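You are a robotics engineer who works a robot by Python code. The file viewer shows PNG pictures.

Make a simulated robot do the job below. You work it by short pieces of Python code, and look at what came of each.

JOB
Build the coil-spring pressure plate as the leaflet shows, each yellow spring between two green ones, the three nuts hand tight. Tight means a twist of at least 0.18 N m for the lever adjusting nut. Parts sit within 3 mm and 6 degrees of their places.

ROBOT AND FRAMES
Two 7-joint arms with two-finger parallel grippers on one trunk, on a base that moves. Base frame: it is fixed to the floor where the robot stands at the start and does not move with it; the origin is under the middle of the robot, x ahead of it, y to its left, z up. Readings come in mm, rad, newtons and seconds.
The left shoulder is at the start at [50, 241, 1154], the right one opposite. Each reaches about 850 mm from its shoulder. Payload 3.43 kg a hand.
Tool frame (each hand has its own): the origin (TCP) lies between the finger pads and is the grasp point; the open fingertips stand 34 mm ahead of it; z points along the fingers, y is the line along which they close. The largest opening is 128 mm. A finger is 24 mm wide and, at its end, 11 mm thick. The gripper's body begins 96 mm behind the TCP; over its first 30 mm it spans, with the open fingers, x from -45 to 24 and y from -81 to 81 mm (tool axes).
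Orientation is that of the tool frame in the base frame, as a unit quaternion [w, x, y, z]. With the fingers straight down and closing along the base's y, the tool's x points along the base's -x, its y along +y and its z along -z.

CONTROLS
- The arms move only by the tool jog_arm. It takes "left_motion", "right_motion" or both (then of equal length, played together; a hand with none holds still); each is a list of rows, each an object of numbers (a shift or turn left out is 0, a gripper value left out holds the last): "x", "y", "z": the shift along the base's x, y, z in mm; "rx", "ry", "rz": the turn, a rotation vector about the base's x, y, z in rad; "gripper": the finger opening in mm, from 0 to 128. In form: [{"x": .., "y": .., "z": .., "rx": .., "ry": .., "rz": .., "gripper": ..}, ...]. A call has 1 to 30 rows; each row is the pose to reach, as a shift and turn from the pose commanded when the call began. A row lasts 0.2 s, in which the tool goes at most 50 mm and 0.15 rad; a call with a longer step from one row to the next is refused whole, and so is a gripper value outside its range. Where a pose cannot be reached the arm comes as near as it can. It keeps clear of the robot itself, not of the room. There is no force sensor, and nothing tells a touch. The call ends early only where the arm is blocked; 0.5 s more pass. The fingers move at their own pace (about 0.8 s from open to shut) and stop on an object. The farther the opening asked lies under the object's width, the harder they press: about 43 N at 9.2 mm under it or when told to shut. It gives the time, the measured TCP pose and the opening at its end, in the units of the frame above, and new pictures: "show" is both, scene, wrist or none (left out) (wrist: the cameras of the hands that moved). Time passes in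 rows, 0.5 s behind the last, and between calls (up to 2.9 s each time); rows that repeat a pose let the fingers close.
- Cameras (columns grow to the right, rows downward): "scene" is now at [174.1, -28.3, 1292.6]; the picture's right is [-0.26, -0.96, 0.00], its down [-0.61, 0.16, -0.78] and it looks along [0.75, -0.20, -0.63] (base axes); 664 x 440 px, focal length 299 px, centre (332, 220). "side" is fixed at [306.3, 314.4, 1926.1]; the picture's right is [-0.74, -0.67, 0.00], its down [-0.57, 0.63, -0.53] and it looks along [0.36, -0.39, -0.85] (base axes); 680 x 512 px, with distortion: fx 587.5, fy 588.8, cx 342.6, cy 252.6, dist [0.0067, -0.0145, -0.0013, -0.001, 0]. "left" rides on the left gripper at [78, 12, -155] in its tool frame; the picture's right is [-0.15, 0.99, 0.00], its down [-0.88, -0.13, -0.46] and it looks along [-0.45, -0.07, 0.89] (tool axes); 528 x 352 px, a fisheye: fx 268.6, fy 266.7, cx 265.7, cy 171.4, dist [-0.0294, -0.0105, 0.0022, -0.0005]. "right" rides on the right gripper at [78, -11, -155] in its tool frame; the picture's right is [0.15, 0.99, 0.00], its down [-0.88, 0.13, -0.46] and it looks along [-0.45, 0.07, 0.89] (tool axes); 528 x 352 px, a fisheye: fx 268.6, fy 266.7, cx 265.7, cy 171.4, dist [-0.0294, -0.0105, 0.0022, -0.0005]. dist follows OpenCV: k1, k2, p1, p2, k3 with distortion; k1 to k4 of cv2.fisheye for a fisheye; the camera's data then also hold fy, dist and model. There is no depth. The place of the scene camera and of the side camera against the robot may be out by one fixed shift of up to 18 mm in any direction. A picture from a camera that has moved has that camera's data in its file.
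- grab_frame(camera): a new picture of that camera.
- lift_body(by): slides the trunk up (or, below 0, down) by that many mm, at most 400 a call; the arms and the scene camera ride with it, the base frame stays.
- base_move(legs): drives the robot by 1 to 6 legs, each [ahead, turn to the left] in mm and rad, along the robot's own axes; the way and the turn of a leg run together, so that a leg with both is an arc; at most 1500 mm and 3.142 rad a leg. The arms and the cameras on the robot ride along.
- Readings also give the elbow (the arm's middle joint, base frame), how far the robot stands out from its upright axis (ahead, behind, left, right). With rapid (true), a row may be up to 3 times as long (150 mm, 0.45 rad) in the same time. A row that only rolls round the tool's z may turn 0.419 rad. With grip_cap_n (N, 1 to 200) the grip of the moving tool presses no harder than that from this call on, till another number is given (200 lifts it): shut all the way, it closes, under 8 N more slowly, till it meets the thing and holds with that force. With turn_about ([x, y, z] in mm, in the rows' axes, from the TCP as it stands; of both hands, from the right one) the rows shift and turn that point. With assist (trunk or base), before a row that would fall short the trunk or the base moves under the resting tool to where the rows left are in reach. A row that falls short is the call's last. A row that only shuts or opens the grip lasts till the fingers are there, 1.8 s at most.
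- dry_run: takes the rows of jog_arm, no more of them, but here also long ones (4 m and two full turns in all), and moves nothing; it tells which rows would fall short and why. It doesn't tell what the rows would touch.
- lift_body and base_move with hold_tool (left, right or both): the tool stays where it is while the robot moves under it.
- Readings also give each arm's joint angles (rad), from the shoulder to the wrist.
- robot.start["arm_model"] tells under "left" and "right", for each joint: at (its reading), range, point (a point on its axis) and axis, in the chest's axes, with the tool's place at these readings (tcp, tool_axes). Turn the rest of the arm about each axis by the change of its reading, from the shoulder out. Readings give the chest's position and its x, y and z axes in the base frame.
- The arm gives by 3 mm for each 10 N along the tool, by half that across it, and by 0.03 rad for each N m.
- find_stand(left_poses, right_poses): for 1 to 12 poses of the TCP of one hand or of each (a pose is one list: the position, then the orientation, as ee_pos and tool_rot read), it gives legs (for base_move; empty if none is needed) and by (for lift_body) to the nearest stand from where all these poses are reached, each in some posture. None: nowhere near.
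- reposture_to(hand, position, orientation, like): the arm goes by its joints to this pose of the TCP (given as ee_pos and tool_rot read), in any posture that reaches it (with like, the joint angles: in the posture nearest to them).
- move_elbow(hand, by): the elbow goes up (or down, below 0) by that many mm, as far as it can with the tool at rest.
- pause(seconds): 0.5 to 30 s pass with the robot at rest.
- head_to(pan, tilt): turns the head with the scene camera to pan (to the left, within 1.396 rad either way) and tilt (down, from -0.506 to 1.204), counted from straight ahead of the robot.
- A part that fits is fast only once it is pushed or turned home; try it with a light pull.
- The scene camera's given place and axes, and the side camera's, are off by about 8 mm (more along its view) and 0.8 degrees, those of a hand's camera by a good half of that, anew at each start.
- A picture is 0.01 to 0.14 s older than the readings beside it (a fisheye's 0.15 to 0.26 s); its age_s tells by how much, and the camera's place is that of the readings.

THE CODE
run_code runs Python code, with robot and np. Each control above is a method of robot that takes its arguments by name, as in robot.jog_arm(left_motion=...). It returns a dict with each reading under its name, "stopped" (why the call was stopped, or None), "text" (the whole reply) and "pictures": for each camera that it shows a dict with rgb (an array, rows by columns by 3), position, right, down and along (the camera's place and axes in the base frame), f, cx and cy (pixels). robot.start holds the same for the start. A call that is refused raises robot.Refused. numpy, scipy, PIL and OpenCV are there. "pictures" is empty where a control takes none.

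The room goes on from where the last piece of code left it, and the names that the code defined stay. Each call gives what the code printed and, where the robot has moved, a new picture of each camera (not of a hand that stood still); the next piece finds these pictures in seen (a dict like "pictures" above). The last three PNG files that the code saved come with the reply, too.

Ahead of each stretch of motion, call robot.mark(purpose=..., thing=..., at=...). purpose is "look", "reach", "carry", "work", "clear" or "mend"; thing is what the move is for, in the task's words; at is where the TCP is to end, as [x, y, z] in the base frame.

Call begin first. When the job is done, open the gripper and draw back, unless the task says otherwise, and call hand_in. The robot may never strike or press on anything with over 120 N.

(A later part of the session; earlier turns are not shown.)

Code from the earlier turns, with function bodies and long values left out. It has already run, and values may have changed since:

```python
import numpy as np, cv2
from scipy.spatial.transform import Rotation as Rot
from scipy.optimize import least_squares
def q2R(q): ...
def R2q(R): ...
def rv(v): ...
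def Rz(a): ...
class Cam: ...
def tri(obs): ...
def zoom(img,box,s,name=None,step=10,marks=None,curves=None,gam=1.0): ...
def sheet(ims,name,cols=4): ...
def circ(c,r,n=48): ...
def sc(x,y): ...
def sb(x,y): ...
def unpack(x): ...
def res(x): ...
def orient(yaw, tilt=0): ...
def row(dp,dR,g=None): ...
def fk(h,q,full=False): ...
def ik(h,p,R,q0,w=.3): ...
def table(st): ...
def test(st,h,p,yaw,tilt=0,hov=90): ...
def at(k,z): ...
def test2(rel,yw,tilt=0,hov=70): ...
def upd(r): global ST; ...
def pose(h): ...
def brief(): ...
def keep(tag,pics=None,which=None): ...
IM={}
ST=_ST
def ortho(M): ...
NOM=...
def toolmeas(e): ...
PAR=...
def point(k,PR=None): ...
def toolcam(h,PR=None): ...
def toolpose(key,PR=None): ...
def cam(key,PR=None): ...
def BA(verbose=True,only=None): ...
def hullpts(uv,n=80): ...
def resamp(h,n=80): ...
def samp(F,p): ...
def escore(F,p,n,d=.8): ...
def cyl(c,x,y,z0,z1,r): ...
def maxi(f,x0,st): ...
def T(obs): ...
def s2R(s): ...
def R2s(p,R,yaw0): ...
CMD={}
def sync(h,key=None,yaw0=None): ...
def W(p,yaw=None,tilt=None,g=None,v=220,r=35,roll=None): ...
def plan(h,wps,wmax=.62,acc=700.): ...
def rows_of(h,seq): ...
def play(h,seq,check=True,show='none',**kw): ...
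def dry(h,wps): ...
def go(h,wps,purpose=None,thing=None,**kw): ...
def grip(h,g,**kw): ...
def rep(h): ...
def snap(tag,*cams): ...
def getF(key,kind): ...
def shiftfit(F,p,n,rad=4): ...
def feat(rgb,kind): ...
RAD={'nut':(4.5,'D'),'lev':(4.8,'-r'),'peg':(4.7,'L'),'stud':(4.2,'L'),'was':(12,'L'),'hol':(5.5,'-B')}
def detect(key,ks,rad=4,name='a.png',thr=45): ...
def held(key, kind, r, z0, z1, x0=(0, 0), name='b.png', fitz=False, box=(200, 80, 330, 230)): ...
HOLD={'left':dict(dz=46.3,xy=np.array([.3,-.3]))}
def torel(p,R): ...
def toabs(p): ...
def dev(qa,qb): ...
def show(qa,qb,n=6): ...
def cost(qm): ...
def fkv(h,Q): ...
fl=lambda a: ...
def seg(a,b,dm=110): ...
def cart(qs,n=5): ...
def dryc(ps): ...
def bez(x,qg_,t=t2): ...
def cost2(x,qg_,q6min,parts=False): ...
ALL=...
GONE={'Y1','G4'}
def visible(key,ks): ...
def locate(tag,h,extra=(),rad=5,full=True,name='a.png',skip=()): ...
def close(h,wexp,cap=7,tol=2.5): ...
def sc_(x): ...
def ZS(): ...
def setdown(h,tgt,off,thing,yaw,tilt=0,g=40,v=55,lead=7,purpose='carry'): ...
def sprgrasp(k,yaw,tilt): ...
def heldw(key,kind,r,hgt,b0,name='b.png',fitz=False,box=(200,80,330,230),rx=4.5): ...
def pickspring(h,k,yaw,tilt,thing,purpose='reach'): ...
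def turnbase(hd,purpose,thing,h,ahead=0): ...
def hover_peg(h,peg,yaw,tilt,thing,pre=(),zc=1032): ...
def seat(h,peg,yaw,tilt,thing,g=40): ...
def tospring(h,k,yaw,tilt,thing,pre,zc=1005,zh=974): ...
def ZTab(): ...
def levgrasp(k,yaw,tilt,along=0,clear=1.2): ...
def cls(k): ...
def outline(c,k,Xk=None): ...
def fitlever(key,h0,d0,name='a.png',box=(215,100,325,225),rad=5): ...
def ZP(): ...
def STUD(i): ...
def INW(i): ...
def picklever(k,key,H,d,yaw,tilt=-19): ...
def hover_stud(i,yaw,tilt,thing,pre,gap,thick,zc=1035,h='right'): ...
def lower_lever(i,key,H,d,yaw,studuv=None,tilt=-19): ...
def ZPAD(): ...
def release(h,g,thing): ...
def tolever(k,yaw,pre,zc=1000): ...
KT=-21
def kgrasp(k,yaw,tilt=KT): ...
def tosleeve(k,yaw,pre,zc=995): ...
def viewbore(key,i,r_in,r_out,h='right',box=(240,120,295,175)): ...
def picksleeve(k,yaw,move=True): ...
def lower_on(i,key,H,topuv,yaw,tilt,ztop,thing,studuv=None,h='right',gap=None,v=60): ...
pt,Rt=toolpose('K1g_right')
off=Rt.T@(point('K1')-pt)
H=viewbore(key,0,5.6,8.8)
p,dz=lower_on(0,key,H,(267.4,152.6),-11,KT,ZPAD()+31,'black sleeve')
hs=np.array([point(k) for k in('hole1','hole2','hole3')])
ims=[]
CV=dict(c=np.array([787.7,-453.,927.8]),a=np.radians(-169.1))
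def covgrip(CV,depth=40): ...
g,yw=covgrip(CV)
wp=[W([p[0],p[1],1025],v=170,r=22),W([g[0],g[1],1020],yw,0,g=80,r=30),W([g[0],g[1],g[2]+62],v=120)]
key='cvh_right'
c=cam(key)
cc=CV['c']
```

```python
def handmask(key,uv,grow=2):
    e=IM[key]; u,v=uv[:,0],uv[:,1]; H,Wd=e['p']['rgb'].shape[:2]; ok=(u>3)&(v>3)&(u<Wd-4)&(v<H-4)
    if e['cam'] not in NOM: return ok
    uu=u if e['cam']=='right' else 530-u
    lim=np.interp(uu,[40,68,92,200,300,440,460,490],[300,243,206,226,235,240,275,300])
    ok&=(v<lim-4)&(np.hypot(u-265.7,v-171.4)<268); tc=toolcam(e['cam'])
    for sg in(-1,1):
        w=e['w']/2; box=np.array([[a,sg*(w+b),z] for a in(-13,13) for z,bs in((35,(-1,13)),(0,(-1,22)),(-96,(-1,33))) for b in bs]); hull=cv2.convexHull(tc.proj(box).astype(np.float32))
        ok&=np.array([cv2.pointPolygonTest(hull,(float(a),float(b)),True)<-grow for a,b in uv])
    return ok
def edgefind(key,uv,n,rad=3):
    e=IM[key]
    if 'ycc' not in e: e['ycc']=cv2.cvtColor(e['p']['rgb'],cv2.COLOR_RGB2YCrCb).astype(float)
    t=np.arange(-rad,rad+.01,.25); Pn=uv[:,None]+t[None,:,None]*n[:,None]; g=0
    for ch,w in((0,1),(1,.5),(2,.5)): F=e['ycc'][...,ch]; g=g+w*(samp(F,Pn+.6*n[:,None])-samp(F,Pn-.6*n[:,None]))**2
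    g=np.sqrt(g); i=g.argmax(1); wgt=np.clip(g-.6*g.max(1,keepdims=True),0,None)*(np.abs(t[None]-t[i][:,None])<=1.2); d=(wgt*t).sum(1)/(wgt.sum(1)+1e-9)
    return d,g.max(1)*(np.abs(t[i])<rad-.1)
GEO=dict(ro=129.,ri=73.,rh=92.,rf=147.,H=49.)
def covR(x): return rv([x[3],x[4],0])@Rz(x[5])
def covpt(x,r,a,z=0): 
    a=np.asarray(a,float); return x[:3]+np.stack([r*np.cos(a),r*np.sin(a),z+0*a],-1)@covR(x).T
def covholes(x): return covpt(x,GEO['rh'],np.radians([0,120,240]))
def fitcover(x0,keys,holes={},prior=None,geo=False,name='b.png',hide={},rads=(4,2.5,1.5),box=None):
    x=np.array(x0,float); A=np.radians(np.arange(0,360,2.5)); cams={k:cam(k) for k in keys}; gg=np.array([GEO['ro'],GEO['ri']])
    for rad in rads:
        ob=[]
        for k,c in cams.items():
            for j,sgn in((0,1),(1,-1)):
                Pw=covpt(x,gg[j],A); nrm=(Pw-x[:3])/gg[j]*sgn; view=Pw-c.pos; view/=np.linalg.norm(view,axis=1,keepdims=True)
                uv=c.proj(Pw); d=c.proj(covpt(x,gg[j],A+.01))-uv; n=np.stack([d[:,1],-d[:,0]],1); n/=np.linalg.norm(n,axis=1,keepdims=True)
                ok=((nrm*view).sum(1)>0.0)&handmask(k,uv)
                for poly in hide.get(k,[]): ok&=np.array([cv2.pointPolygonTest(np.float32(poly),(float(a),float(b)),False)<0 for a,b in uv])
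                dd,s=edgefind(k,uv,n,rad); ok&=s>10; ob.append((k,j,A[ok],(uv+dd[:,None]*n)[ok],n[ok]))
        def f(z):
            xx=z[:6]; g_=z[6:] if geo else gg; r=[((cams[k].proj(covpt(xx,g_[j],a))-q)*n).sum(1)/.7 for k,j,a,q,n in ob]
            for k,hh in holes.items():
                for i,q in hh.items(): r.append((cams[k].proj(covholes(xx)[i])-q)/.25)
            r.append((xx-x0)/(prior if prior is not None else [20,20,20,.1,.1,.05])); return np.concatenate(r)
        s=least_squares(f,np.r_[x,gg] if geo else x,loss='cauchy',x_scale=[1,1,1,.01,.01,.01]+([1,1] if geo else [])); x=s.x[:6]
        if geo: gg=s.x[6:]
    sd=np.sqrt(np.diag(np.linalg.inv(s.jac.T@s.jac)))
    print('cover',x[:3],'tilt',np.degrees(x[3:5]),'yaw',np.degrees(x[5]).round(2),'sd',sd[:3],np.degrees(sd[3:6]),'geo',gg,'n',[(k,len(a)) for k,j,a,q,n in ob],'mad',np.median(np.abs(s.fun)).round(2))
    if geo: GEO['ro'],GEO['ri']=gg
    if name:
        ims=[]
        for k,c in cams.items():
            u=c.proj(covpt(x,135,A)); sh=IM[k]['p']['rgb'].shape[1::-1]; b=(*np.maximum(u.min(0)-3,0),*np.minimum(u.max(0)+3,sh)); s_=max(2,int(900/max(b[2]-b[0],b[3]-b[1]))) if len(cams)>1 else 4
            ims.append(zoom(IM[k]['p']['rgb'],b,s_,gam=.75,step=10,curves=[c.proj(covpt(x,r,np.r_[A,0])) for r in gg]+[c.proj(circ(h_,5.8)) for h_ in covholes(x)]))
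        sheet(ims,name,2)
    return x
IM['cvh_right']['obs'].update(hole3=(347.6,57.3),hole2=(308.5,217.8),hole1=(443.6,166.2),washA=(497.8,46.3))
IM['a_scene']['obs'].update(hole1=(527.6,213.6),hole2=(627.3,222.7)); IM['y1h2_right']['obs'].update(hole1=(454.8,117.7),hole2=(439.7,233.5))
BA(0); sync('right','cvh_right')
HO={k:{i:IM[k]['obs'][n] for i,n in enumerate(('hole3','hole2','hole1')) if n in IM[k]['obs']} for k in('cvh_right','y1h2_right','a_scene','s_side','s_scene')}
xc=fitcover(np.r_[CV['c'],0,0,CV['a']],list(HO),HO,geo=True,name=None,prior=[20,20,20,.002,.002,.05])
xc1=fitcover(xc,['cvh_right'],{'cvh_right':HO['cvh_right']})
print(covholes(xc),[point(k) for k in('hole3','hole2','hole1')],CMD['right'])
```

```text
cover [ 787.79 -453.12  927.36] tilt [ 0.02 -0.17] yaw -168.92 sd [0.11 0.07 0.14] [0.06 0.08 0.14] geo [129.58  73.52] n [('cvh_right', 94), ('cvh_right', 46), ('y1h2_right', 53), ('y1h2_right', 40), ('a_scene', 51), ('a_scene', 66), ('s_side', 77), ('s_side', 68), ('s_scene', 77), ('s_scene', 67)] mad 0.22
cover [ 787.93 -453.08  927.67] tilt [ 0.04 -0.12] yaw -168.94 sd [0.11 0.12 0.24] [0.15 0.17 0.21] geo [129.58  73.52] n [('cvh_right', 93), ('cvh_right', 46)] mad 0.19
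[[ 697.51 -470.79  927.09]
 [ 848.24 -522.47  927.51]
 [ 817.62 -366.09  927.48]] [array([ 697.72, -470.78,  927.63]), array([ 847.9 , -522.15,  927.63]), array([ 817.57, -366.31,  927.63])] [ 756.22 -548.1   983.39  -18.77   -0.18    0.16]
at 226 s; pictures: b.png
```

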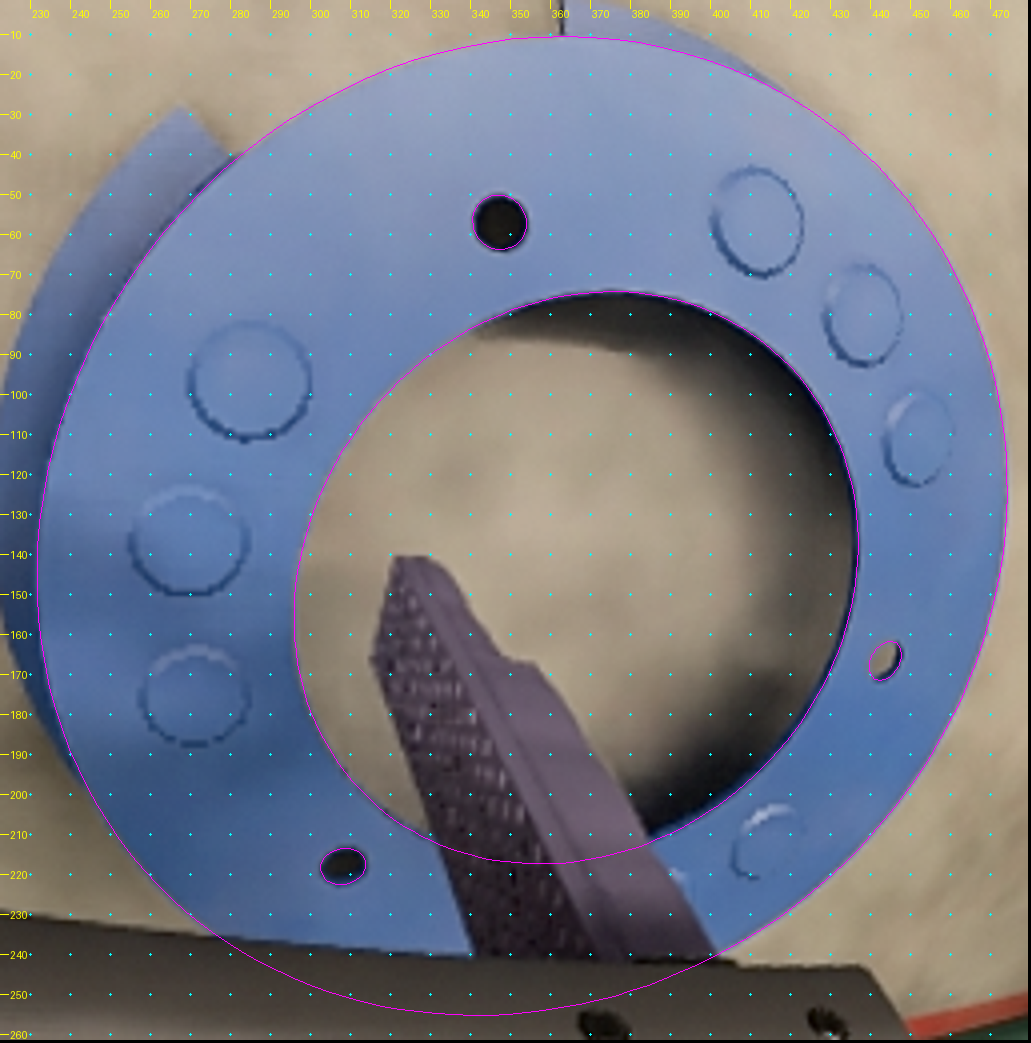

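```python
CV=dict(c=xc1[:3].copy(),a=xc1[5]); g,yw=covgrip(CV); g[:2]-=.4*np.array([np.cos(CV['a']+np.radians(60)),np.sin(CV['a']+np.radians(60))]); print(g,yw)
go('right',[W([g[0],g[1],972],yw,0,g=74,v=90,r=4),W(g,v=80)],'reach','cover')
snap('cvg','right'); xg=fitcover(xc1,['cvg_right'],name=None,rads=(5,3,1.5),prior=[4,4,4,.005,.005,.004]); pt,Rt=toolpose('cvg_right'); print('centre in tool',Rt.T@(xg[:3]-pt))
assert abs(abs((Rt.T@(xg[:3]-pt))[1])-101.5)<3
grip('right',0,grip_cap_n=200); assert 50<ST['right_width']<60
for k in('hole1','hole2','hole3'): GONE.add(k)
go('right',[W(CMD['right'][:3]+[0,0,50],v=70)],'carry','cover')
snap('cvl','right','scene','side')
pt,Rt=toolpose('cvl_right'); x0=xg.copy(); x0[2]+=48
xl=fitcover(x0,['cvl_right'],rads=(8,5,3,1.5)); print('centre in tool',Rt.T@(xl[:3]-pt),covholes(xl))
```

```text
[ 754.96 -549.18  921.87] -18.93706078802073
right cmd [ 754.96 -549.18  921.87  -18.94    0.      0.  ] read-cmd [-2.86 -0.42 -1.77 -0.18  0.26 -0.19] w 73.4 q [ 1.39  1.54 -1.35  1.66 -1.58  1.61 -2.33] elbow [ 476. -668. 1146.] chest z 1146.3 t 227.0
cover [ 786.7  -453.92  925.32] tilt [ 0.16 -0.12] yaw -168.94 sd [0.09 0.12 0.24] [0.13 0.13 0.23] geo [129.58  73.52] n [('cvg_right', 76), ('cvg_right', 37)] mad 0.18
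centre in tool [ -1.41 101.39  -4.76]
right width 58.4 None
right cmd [ 754.96 -549.18  971.87  -18.94    0.      0.  ] read-cmd [-1.96 -1.62 -1.97 -0.18 -0.05 -1.06] w 58.1 q [ 1.45  1.52 -1.26  1.64 -1.58  1.78 -2.33] elbow [ 481. -664. 1147.] chest z 1146.2 t 230.0
cover [ 785.64 -455.56  976.73] tilt [-0.71  0.47] yaw -168.97 sd [0.11 0.25 0.34] [0.17 0.15 2.87] geo [129.58  73.52] n [('cvl_right', 61), ('cvl_right', 28)] mad 0.12
centre in tool [  0.52 100.86  -8.31] [[ 695.34 -473.16  977.69]
 [ 846.03 -524.96  977.09]
 [ 815.54 -368.57  975.41]]
at 230 s; pictures: scene, right, side, b.png
```

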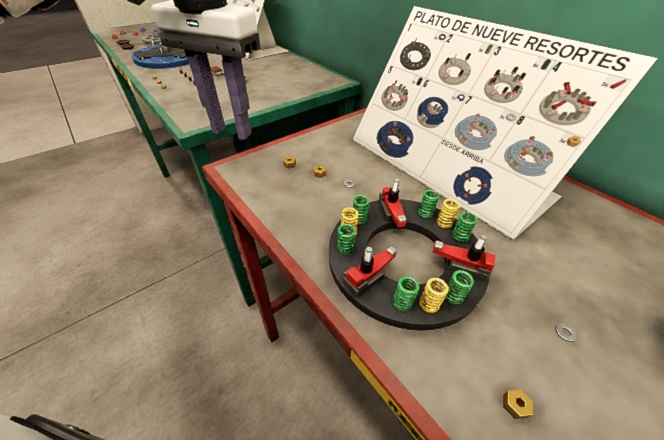

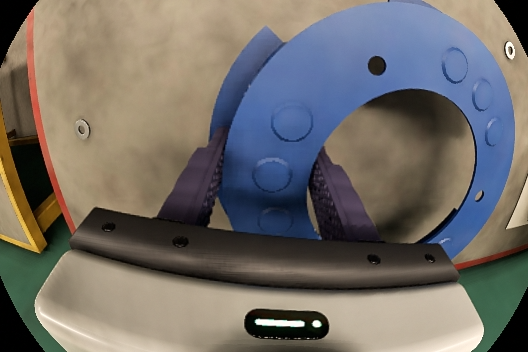

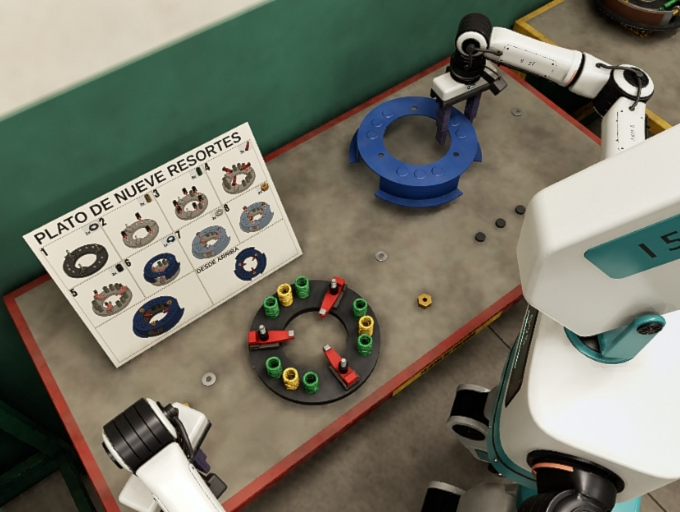

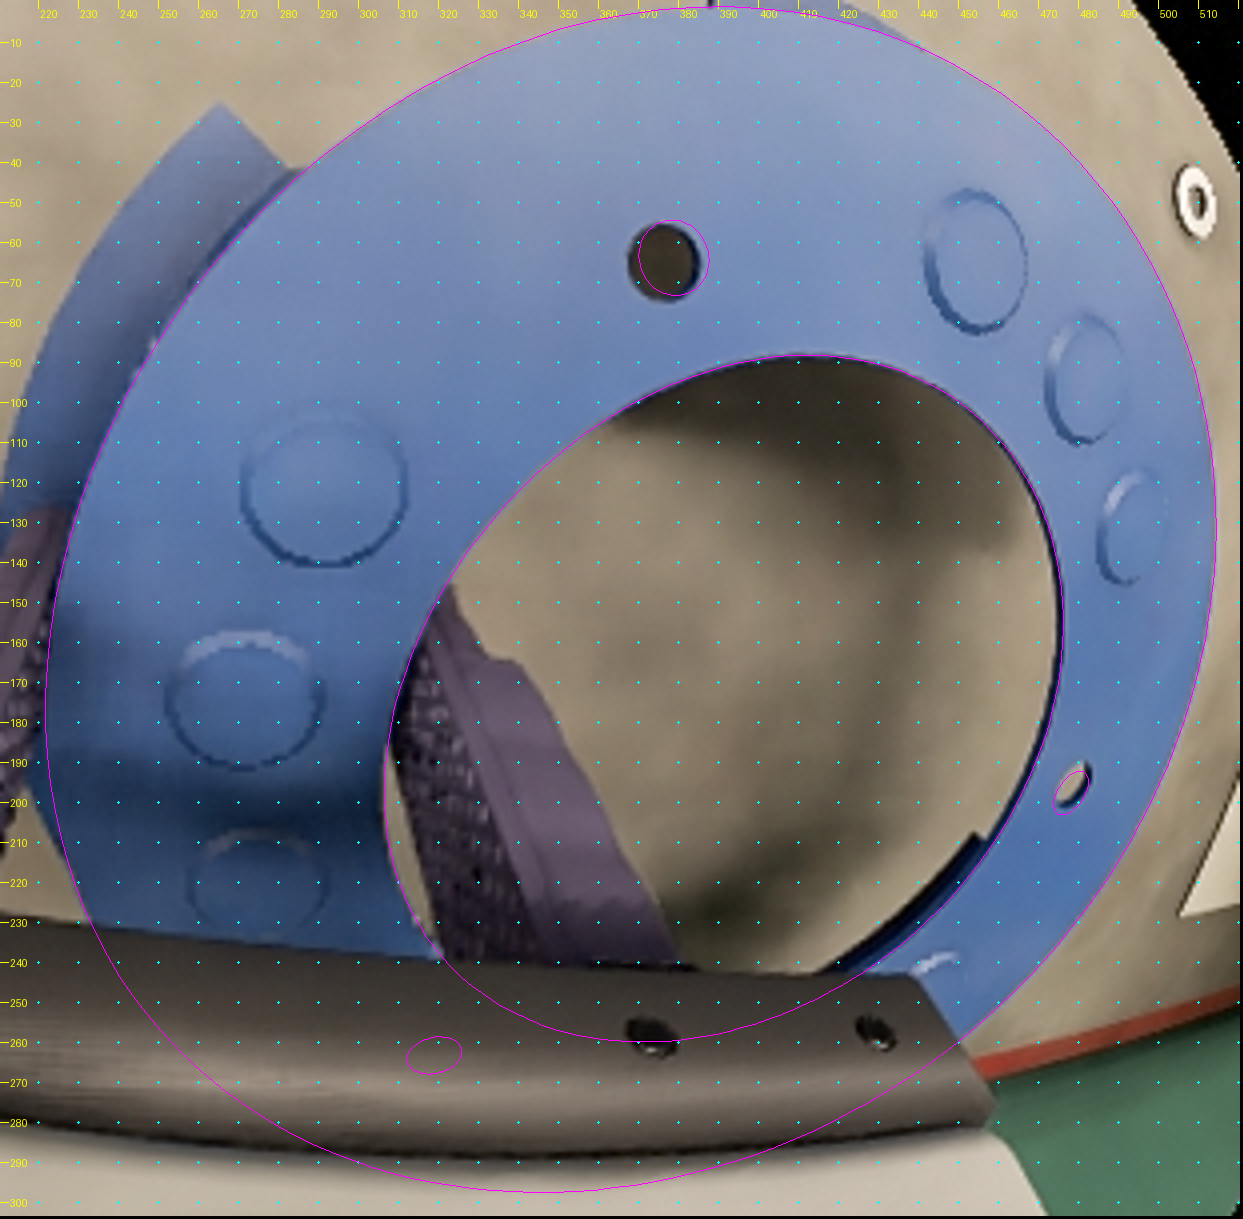

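```python
HH={0:(376.4,65.2),2:(478.2,195.7)}
detect('cvl_right',['washA','washB'],name=None,thr=30); BA(0,only=['cvl_right']); sync('right','cvl_right')
xl=fitcover(xl,['cvl_right'],{'cvl_right':HH},name=None)
def intool(key,x): pt,Rt=toolpose(key); return Rt.T@(x[:3]-pt),Rt.T@covR(x)
def handfor(ct,cR,ztop):
    pl=PAR['plate']; Rc=Rz(pl[2]); R=Rc@cR.T; return R2s(np.array([pl[0],pl[1],ztop])-R@ct,R,-40)
def Ws(s,**kw): return W(s[:3],s[3],s[4],roll=s[5],**kw)
ct,cR=intool('cvl_right',xl); print(ct)
ZST=PAR['z_stud'][0]
s1=handfor(ct,cR,ZST+3+12); s0=handfor(ct,cR,1042); print(s0,s1,CMD['right'])
up=CMD['right'].copy(); up[2]=s0[2]-5; up[0]-=10
via=s0.copy(); via[3]=(CMD['right'][3]+s0[3])/2; via[:3]=np.array([680,-230,1042])-s2R(via)@ct
wp=[Ws(up,v=130,r=45),Ws(via,v=170,r=100),Ws(s0,v=170,r=12),Ws(s1,v=70)]
print(len(plan('right',wp)),dry('right',wp))
go('right',wp,'carry','cover')
snap('cv1','right','scene','side','left')
```

```text
cvl_right {'washA': ([0.9, 0.4], 129), 'washB': ([-1.0, -0.1], 47)}
cover [ 785.74 -455.3   975.16] tilt [-0.7  0.5] yaw -167.61 sd [0.1  0.2  0.34] [0.17 0.14 0.14] geo [129.58  73.52] n [('cvl_right', 62), ('cvl_right', 28)] mad 0.18
[  0.54 100.95  -8.2 ]
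[ 587.31  -68.1  1034.09  -42.61    0.25   -0.17] [587.31 -68.1  972.86 -42.61   0.25  -0.17] [ 753.27 -551.02  968.7   -19.05    0.     -0.99]
22 every row is in reach
right cmd [587.31 -68.1  972.86 -42.61   0.25  -0.17] read-cmd [-0.91  3.1  -0.06 -0.09 -0.26  0.53] w 58.1 q [ 1.68  0.33 -1.49  1.81 -1.45  1.65 -0.55] elbow [ 648. -360. 1181.] chest z 1147.9 t 235.6
at 236 s; pictures: scene, right, side
```

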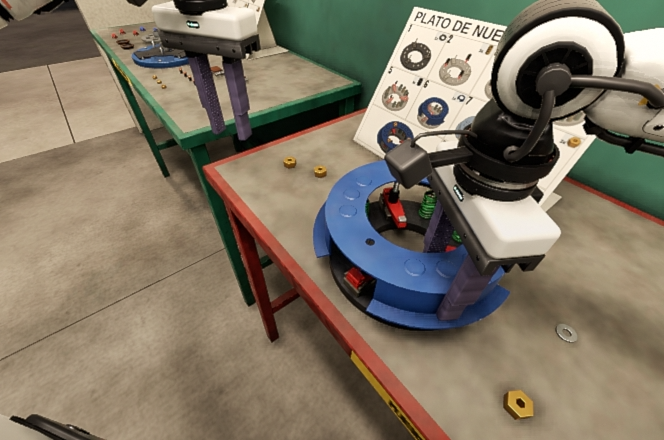

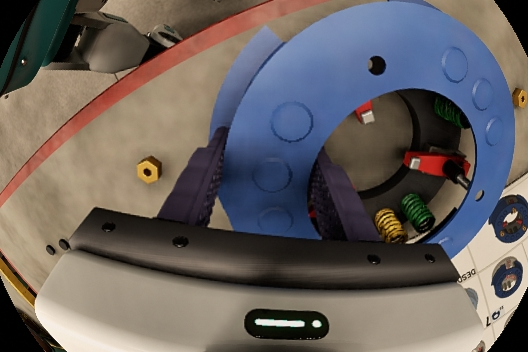

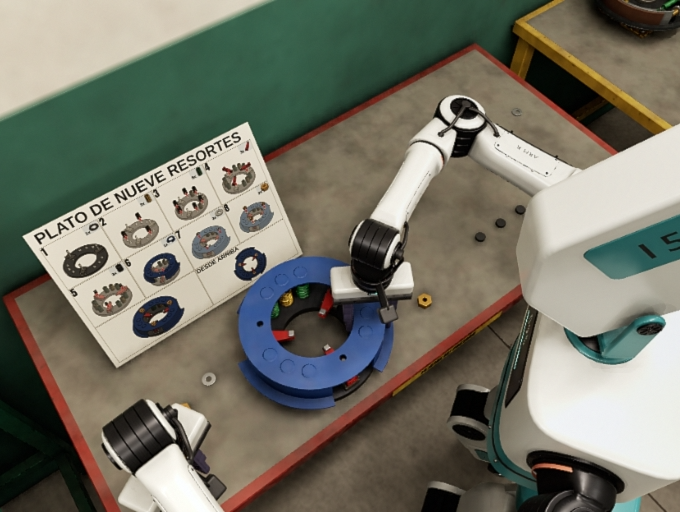

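```python
detect('cv1_right',['nut1','nut3','disk1','GpB2','YpB1'],thr=28)
BA(1,only=['cv1_right'])
pt,Rt=toolpose('cv1_right'); Rc=Rt@cR; yaw_=np.arctan2(Rc[1,0],Rc[0,0]); tl=Rot.from_matrix(Rc@Rz(-yaw_)).as_rotvec(); x0=np.r_[pt+Rt@ct,tl[:2],yaw_]
c=cam('cv1_right'); print([c.proj(h_) for h_ in covholes(x0)],[c.proj(STUD(i)) for i in range(3)])
im1=zoom(IM['cv1_right']['p']['rgb'],(350,40,405,95),12,gam=.55,step=5,marks=[c.proj(covholes(x0)[0]),c.proj(STUD(0))])
im2=zoom(IM['cv1_right']['p']['rgb'],(440,160,495,215),12,gam=.55,step=5,marks=[c.proj(covholes(x0)[2]),c.proj(STUD(2))])
sheet([im1,im2],'b.png',2)
im1=zoom(IM['cv1_left']['p']['rgb'],(0,30,150,220),5,gam=.7,step=10)
im2=zoom(IM['cv1_side']['p']['rgb'],(230,250,400,415),5,gam=.7,step=10)
sheet([im1,im2],'c.png',2)
```

```text
cv1_right {'nut1': ([0.8, -0.0], 106), '!disk1': ([1.5, -4.5], 13), 'GpB2': ([2.0, -0.0], 57), 'YpB1': ([1.7, -0.5], 61)}
rms 0.85 12
i_cv1_right [-0.29 -1.59 -0.83] [-0.09  0.2  -0.91] sd [0.33 0.29 0.35] [1.38 1.44 1.19]
[array([376.3 ,  64.88]), array([320.91, 264.18]), array([479.24, 195.83])] [array([366.15,  63.74]), array([317.91, 253.02]), array([469.65, 187.43])]
at 236 s; pictures: a.png, b.png, c.png
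```

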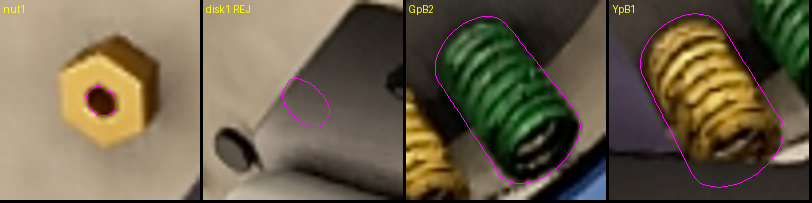

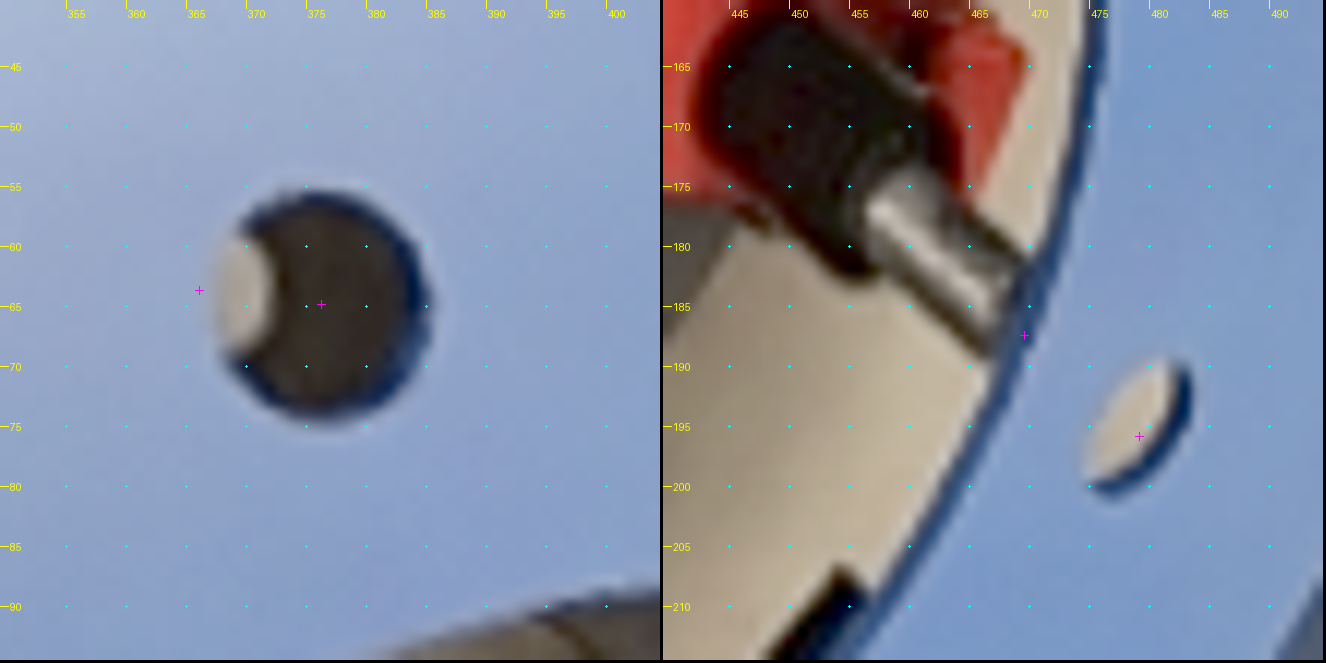

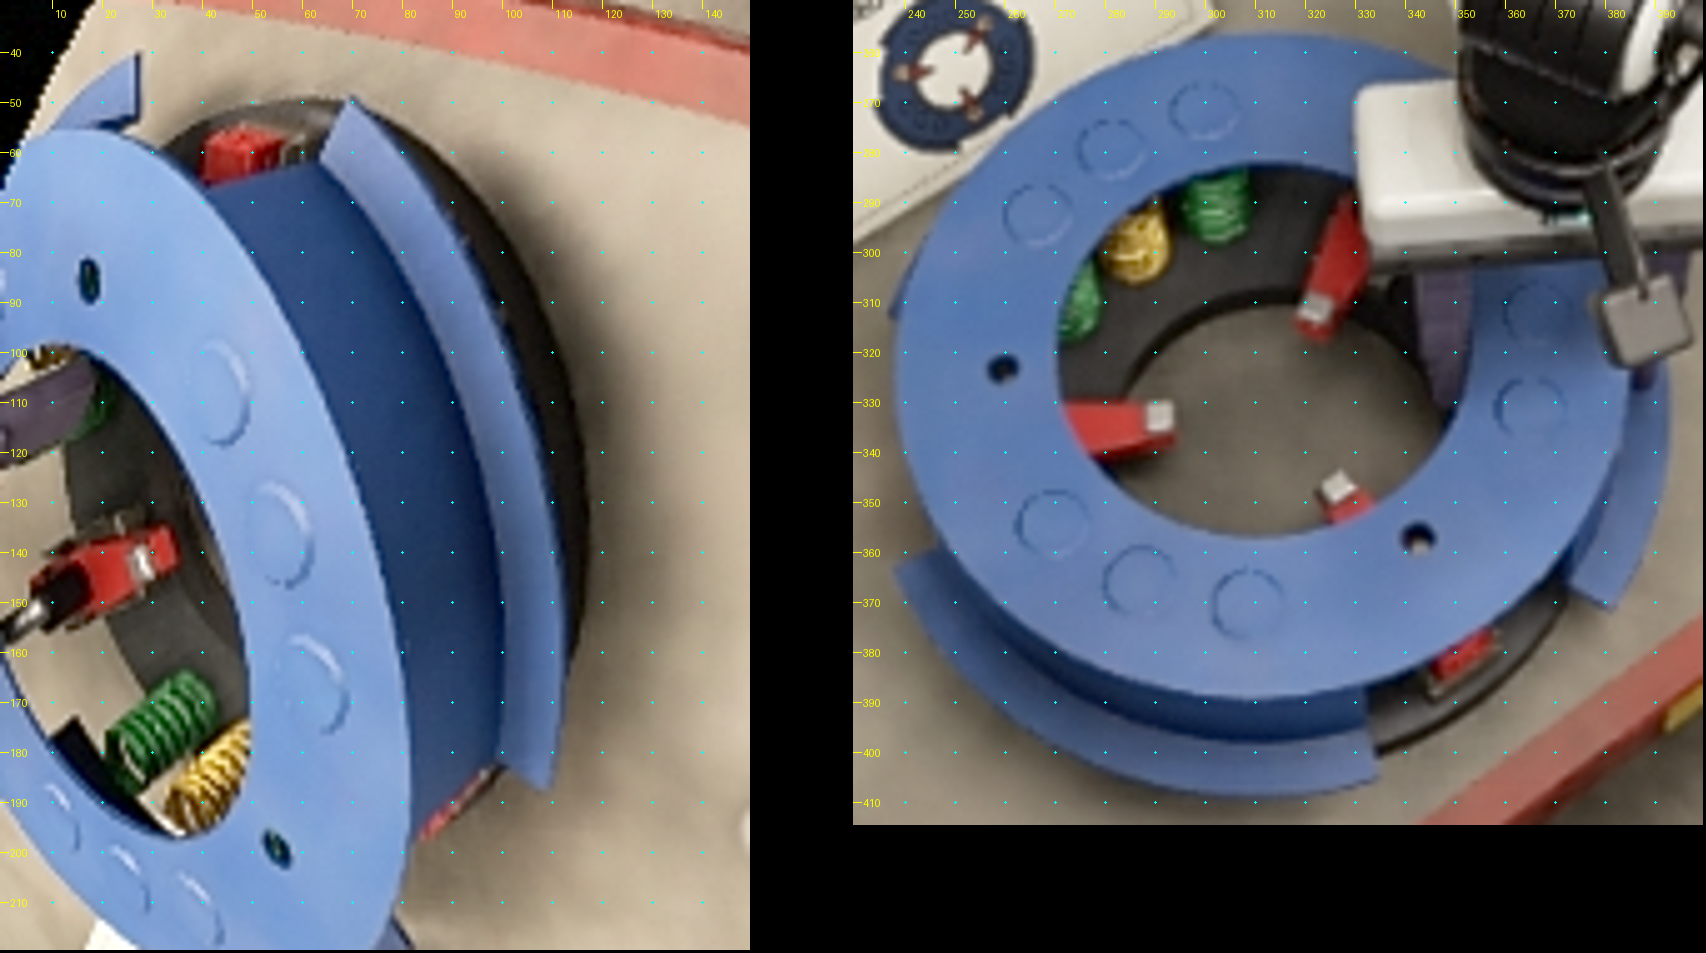

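```python
IM['cv1_right']['obs'].pop('YpB1'); IM['cv1_right']['obs'].update(S0=(366.6,63.8),nut3=None); IM['cv1_right']['obs'].pop('nut3')
BA(1,only=['cv1_right']); sync('right','cv1_right')
HH={0:(376.3,65.2),2:(479.0,195.3)}
def report(x):
    print('  holes - studs',[(h_-STUD(i)).round(1).tolist() for i,h_ in enumerate(covholes(x))])
x1=fitcover(x0,['cv1_right'],{'cv1_right':HH},name='a.png'); report(x1)
xs=fitcover(x1,['cv1_side'],{'cv1_side':{0:(342.5,356.9),2:(259.6,323.3)}},name=None,hide={'cv1_side':[[(326,250),(420,250),(420,332),(338,332),(326,305)]]},prior=[20,20,.7,.003,.003,.05]); report(xs)
detect('cv1_left',['nut2','washC','GpB0'],name=None,thr=30); BA(1,only=['cv1_left'])
xs=fitcover(x1,['cv1_left'],{'cv1_left':{0:(17.4,85.6),2:(55,199)}},name=None,prior=[20,20,.7,.003,.003,.05]); report(xs)
```

```text
rms 0.77 12
i_cv1_right [-0.35 -1.71 -1.12] [-0.12  0.29 -0.37] sd [0.2  0.19 0.34] [1.36 1.31 1.01]
cover [654.65   7.35 980.82] tilt [0.62 0.08] yaw 168.82 sd [0.12 0.17 0.31] [0.18 0.12 0.12] geo [129.58  73.52] n [('cv1_right', 62), ('cv1_right', 28)] mad 0.15
  holes - studs [[-0.6, 0.8, 15.4], [-0.6, 0.7, 14.1], [-0.6, 0.8, 15.7]]
cover [654.18   8.31 981.15] tilt [ 0.62 -0.05] yaw 168.91 sd [0.39 0.28 0.9 ] [0.16 0.23 0.28] geo [129.58  73.52] n [('cv1_side', 45), ('cv1_side', 57)] mad 0.15
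  holes - studs [[-1.1, 1.6, 15.5], [-0.9, 1.7, 14.5], [-1.2, 1.8, 16.2]]
cv1_left {'!nut2': ([3.7, -4.4], 6), 'washC': ([-0.6, 0.7], 54), 'GpB0': ([-0.4, -0.5], 73)}
rms 0.85 10
i_cv1_left [-0.16  0.45 -0.43] [-0.15  0.62  1.29] sd [0.58 0.53 0.63] [1.31 1.43 1.32]
cover [655.15   7.2  981.07] tilt [0.69 0.06] yaw 169.27 sd [0.33 0.52 0.46] [0.17 0.13 0.39] geo [129.58  73.52] n [('cv1_left', 34), ('cv1_left', 60)] mad 0.15
  holes - studs [[-0.3, -0.1, 15.6], [0.6, 0.8, 14.2], [-0.6, 1.1, 16.1]]
at 236 s; pictures: a.png
```

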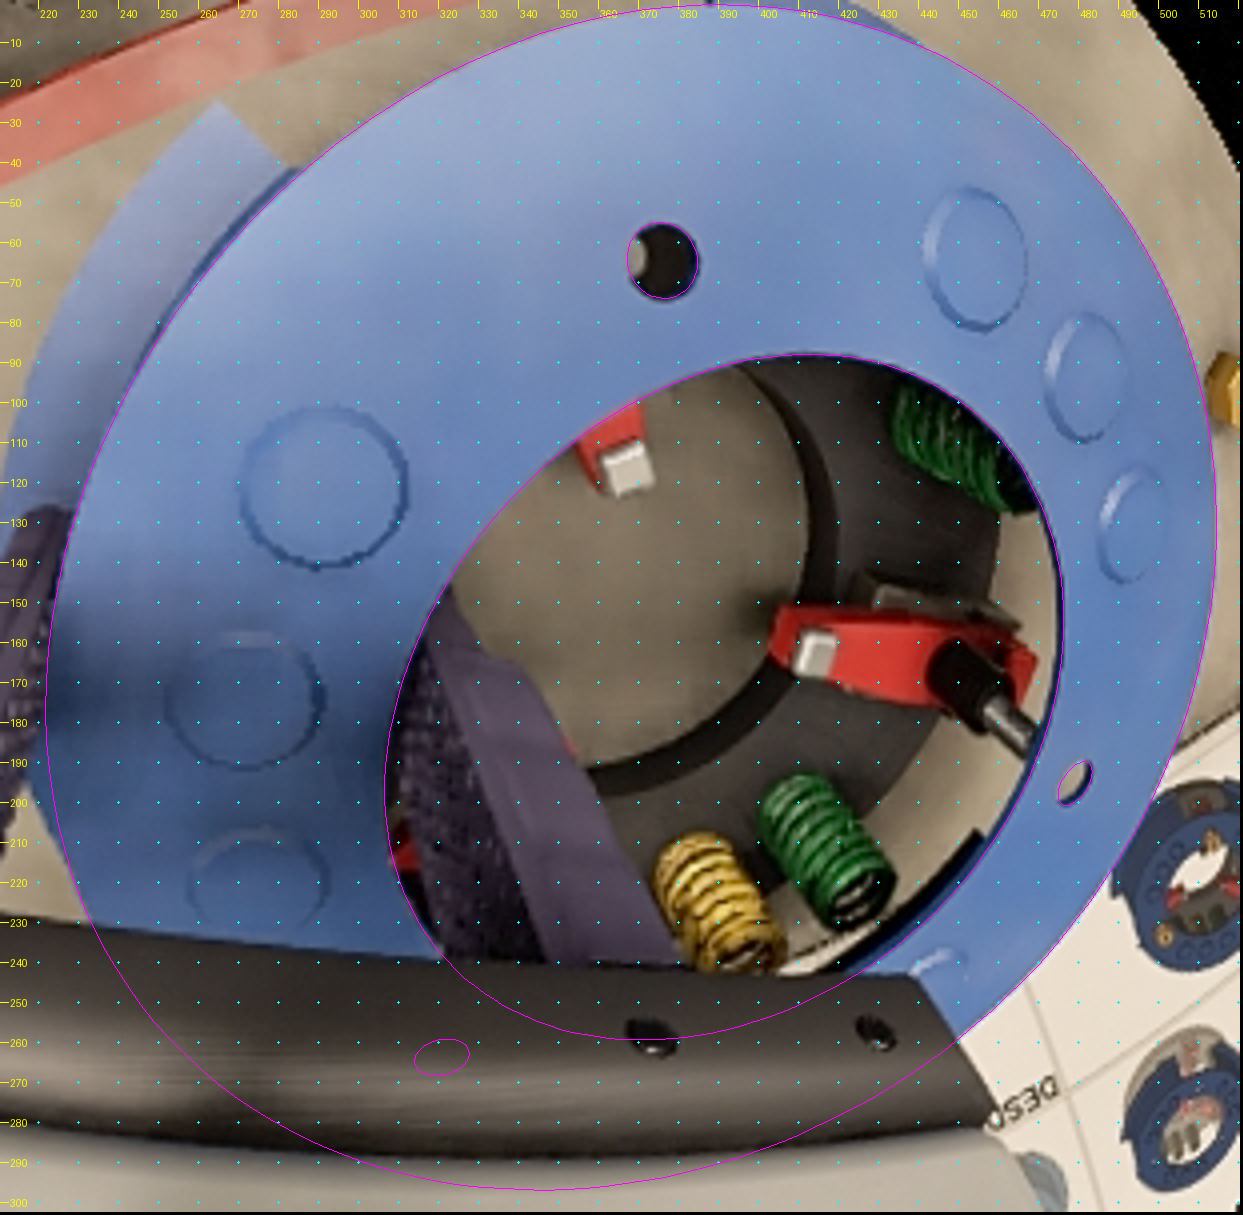

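```python
ct,cR=intool('cv1_right',x1); ZST=PAR['z_stud'][0]
sA=handfor(ct,cR,ZST+10); sB=handfor(ct,cR,ZST-5); print(CMD['right'],sA)
go('right',[Ws(sA,v=15,r=1),Ws(sB,v=22)],'carry','cover')
snap('cv2','right','scene','side')
detect('cv2_right',['nut1','GpB2'],thr=28,name=None); BA(1,only=['cv2_right'])
def covguess(key):
    pt,Rt=toolpose(key); Rc=Rt@cR; yaw_=np.arctan2(Rc[1,0],Rc[0,0]); tl=Rot.from_matrix(Rc@Rz(-yaw_)).as_rotvec(); return np.r_[pt+Rt@ct,tl[:2],yaw_]
x2=fitcover(covguess('cv2_right'),['cv2_right'],name='a.png',prior=[20,20,20,.1,.1,.002]); report(x2)
im1=zoom(IM['cv2_scene']['p']['rgb'],(305,150,525,335),4,gam=.7,step=0)
im2=zoom(IM['cv2_side']['p']['rgb'],(230,250,400,415),4,gam=.7,step=0)
sheet([im1,im2],'c.png',2)
```

```text
[586.8  -67.21 971.96 -42.73  -0.01   0.33] [587.41 -68.05 967.62 -42.73   0.46  -0.08]
right cmd [587.41 -68.05 952.62 -42.73   0.46  -0.08] read-cmd [ 0.79  0.65  3.08  0.17 -0.04  0.24] w 58.1 q [ 1.65  0.33 -1.52  1.82 -1.49  1.63 -0.55] elbow [ 650. -361. 1174.] chest z 1147.9 t 237.1
cv2_right {'nut1': ([-1.0, 0.9], 97), 'GpB2': ([0.7, 1.0], 46)}
rms 0.73 10
i_cv2_right [ 0.17  0.17 -1.73] [ 0.32  0.07 -0.29] sd [0.32 0.31 0.38] [1.38 1.44 1.19]
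cover [655.82   7.32 962.63] tilt [ 0.19 -0.18] yaw 168.91 sd [0.12 0.21 0.3 ] [0.19 0.12 0.11] geo [129.58  73.52] n [('cv2_right', 63), ('cv2_right', 28)] mad 0.13
  holes - studs [[0.5, 0.6, -3.4], [0.7, 0.7, -3.3], [0.5, 0.8, -2.7]]
at 237 s; pictures: scene, right, side, a.png, c.png
```

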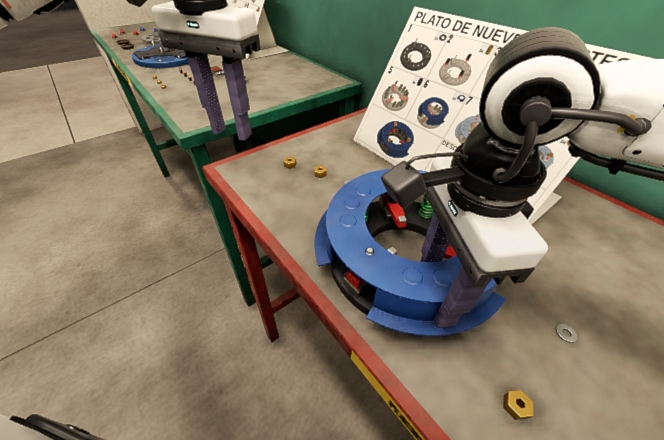

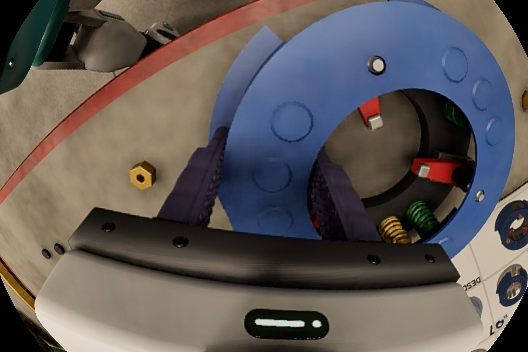

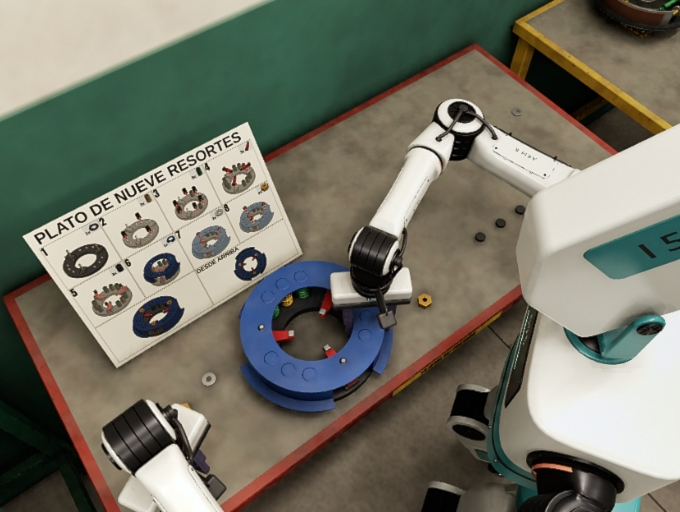

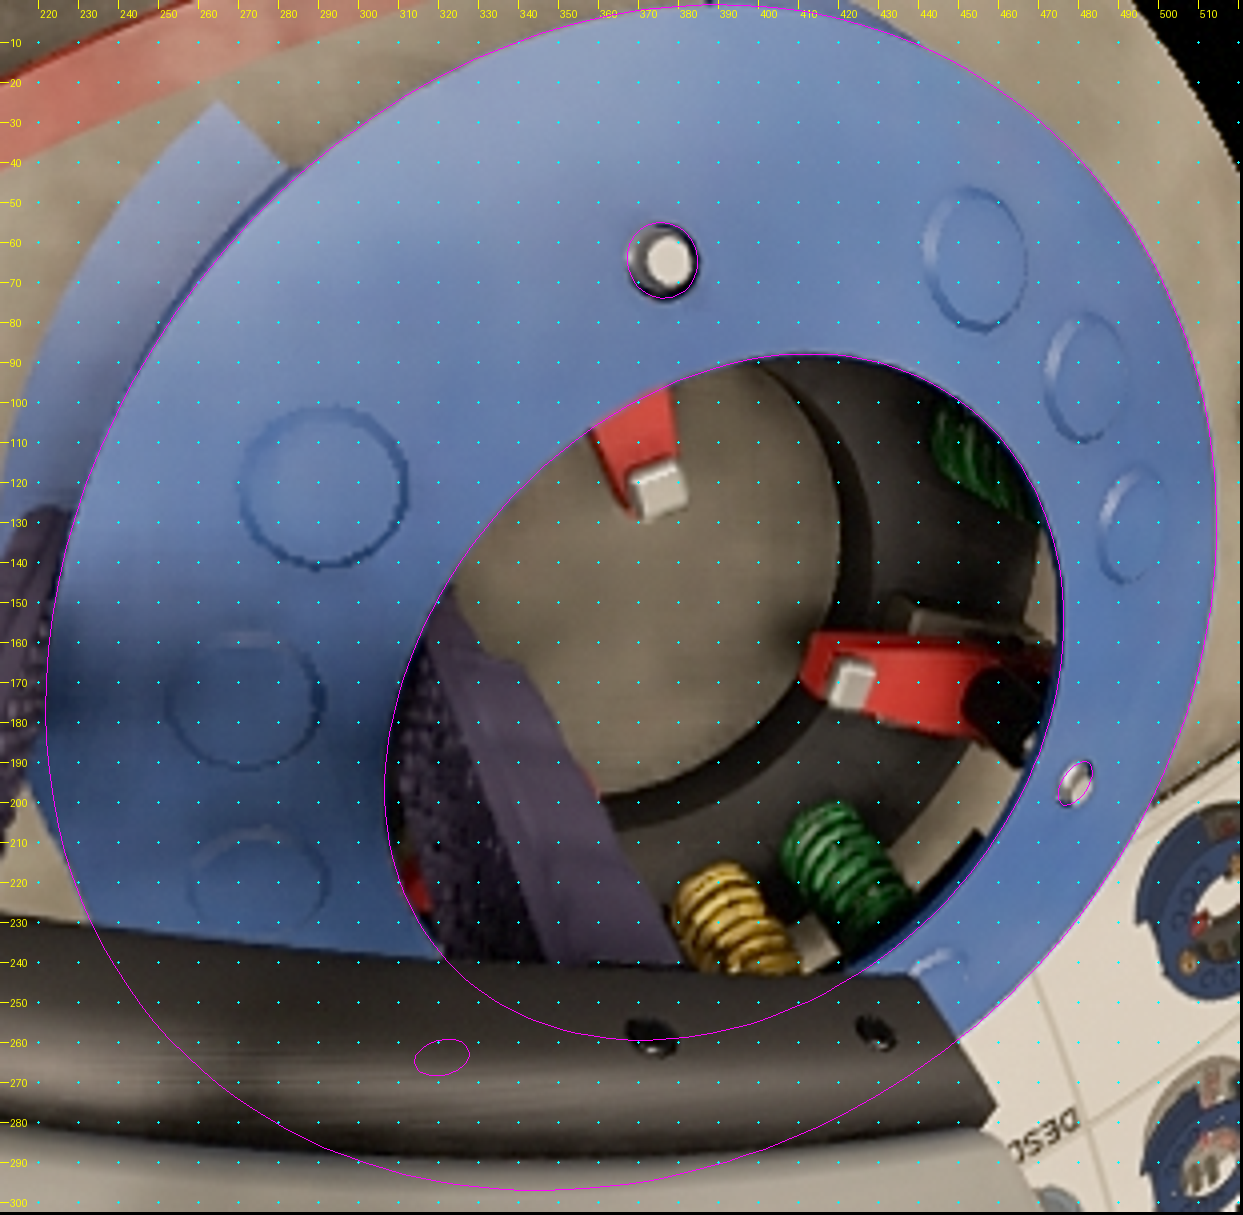

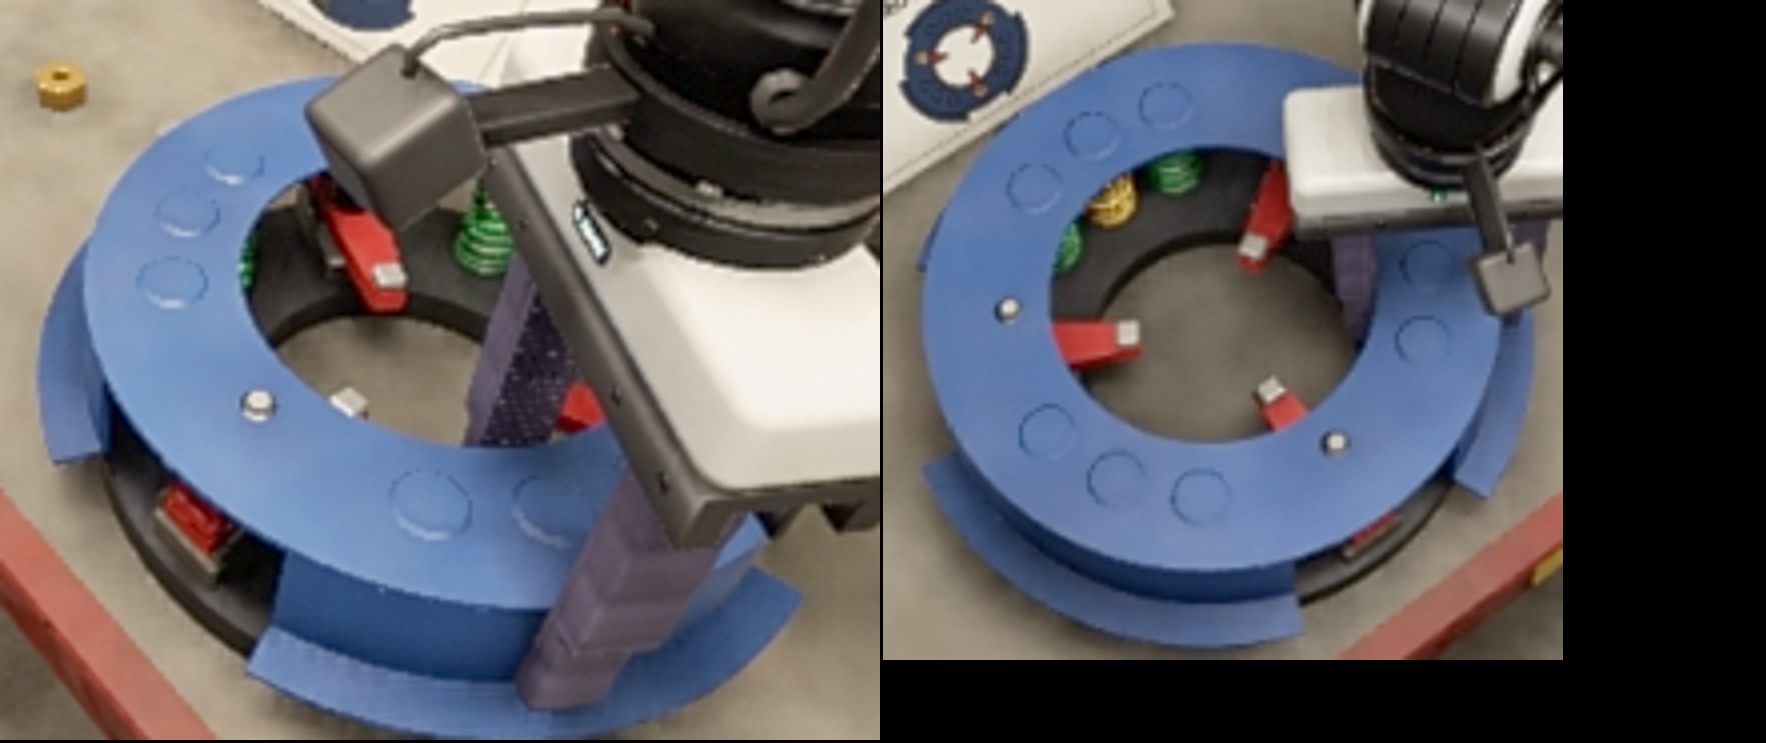

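```python
sync('right','cv2_right'); s=CMD['right'].copy(); s[:3]+=[-.4,-.5,-19.5]
go('right',[Ws(s,v=28)],'carry','cover')
snap('cv3','right','scene','side')
detect('cv3_right',['nut1','disk2','disk3'],thr=28,name=None); BA(1,only=['cv3_right'])
x3=fitcover(covguess('cv3_right'),['cv3_right'],name='a.png',prior=[20,20,20,.1,.1,.002]); report(x3); print(toolpose('cv3_right')[1].T@(x3[:3]-toolpose('cv3_right')[0]),ct)
im1=zoom(IM['cv3_scene']['p']['rgb'],(305,160,525,345),4,gam=.7,step=0)
im2=zoom(IM['cv3_side']['p']['rgb'],(230,255,400,420),4,gam=.7,step=0)
sheet([im1,im2],'c.png',2)
```

```text
right cmd [587.75 -67.92 934.49 -42.65   0.43   0.18] read-cmd [1.05 0.42 4.81 0.09 0.06 0.13] w 58.1 q [ 1.62  0.33 -1.54  1.83 -1.52  1.61 -0.54] elbow [ 652. -362. 1165.] chest z 1148.2 t 238.2
cv3_right {'nut1': ([-0.0, 0.6], 110), 'disk2': ([0.4, 0.3], 87), 'disk3': ([0.3, 0.3], 87)}
rms 0.32 12
i_cv3_right [-0.38  0.37 -0.05] [-0.33  0.08 -0.76] sd [0.34 0.53 0.58] [1.18 1.49 1.08]
cover [655.94   7.1  948.48] tilt [ 0.19 -0.33] yaw 168.91 sd [0.11 0.2  0.29] [0.19 0.12 0.11] geo [129.58  73.52] n [('cv3_right', 63), ('cv3_right', 28)] mad 0.15
  holes - studs [[0.6, 0.4, -17.7], [0.8, 0.5, -17.4], [0.6, 0.6, -16.7]]
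[  0.78 100.8   -8.39] [  0.76 100.85  -8.29]
at 238 s; pictures: scene, right, side, a.png, c.png
```

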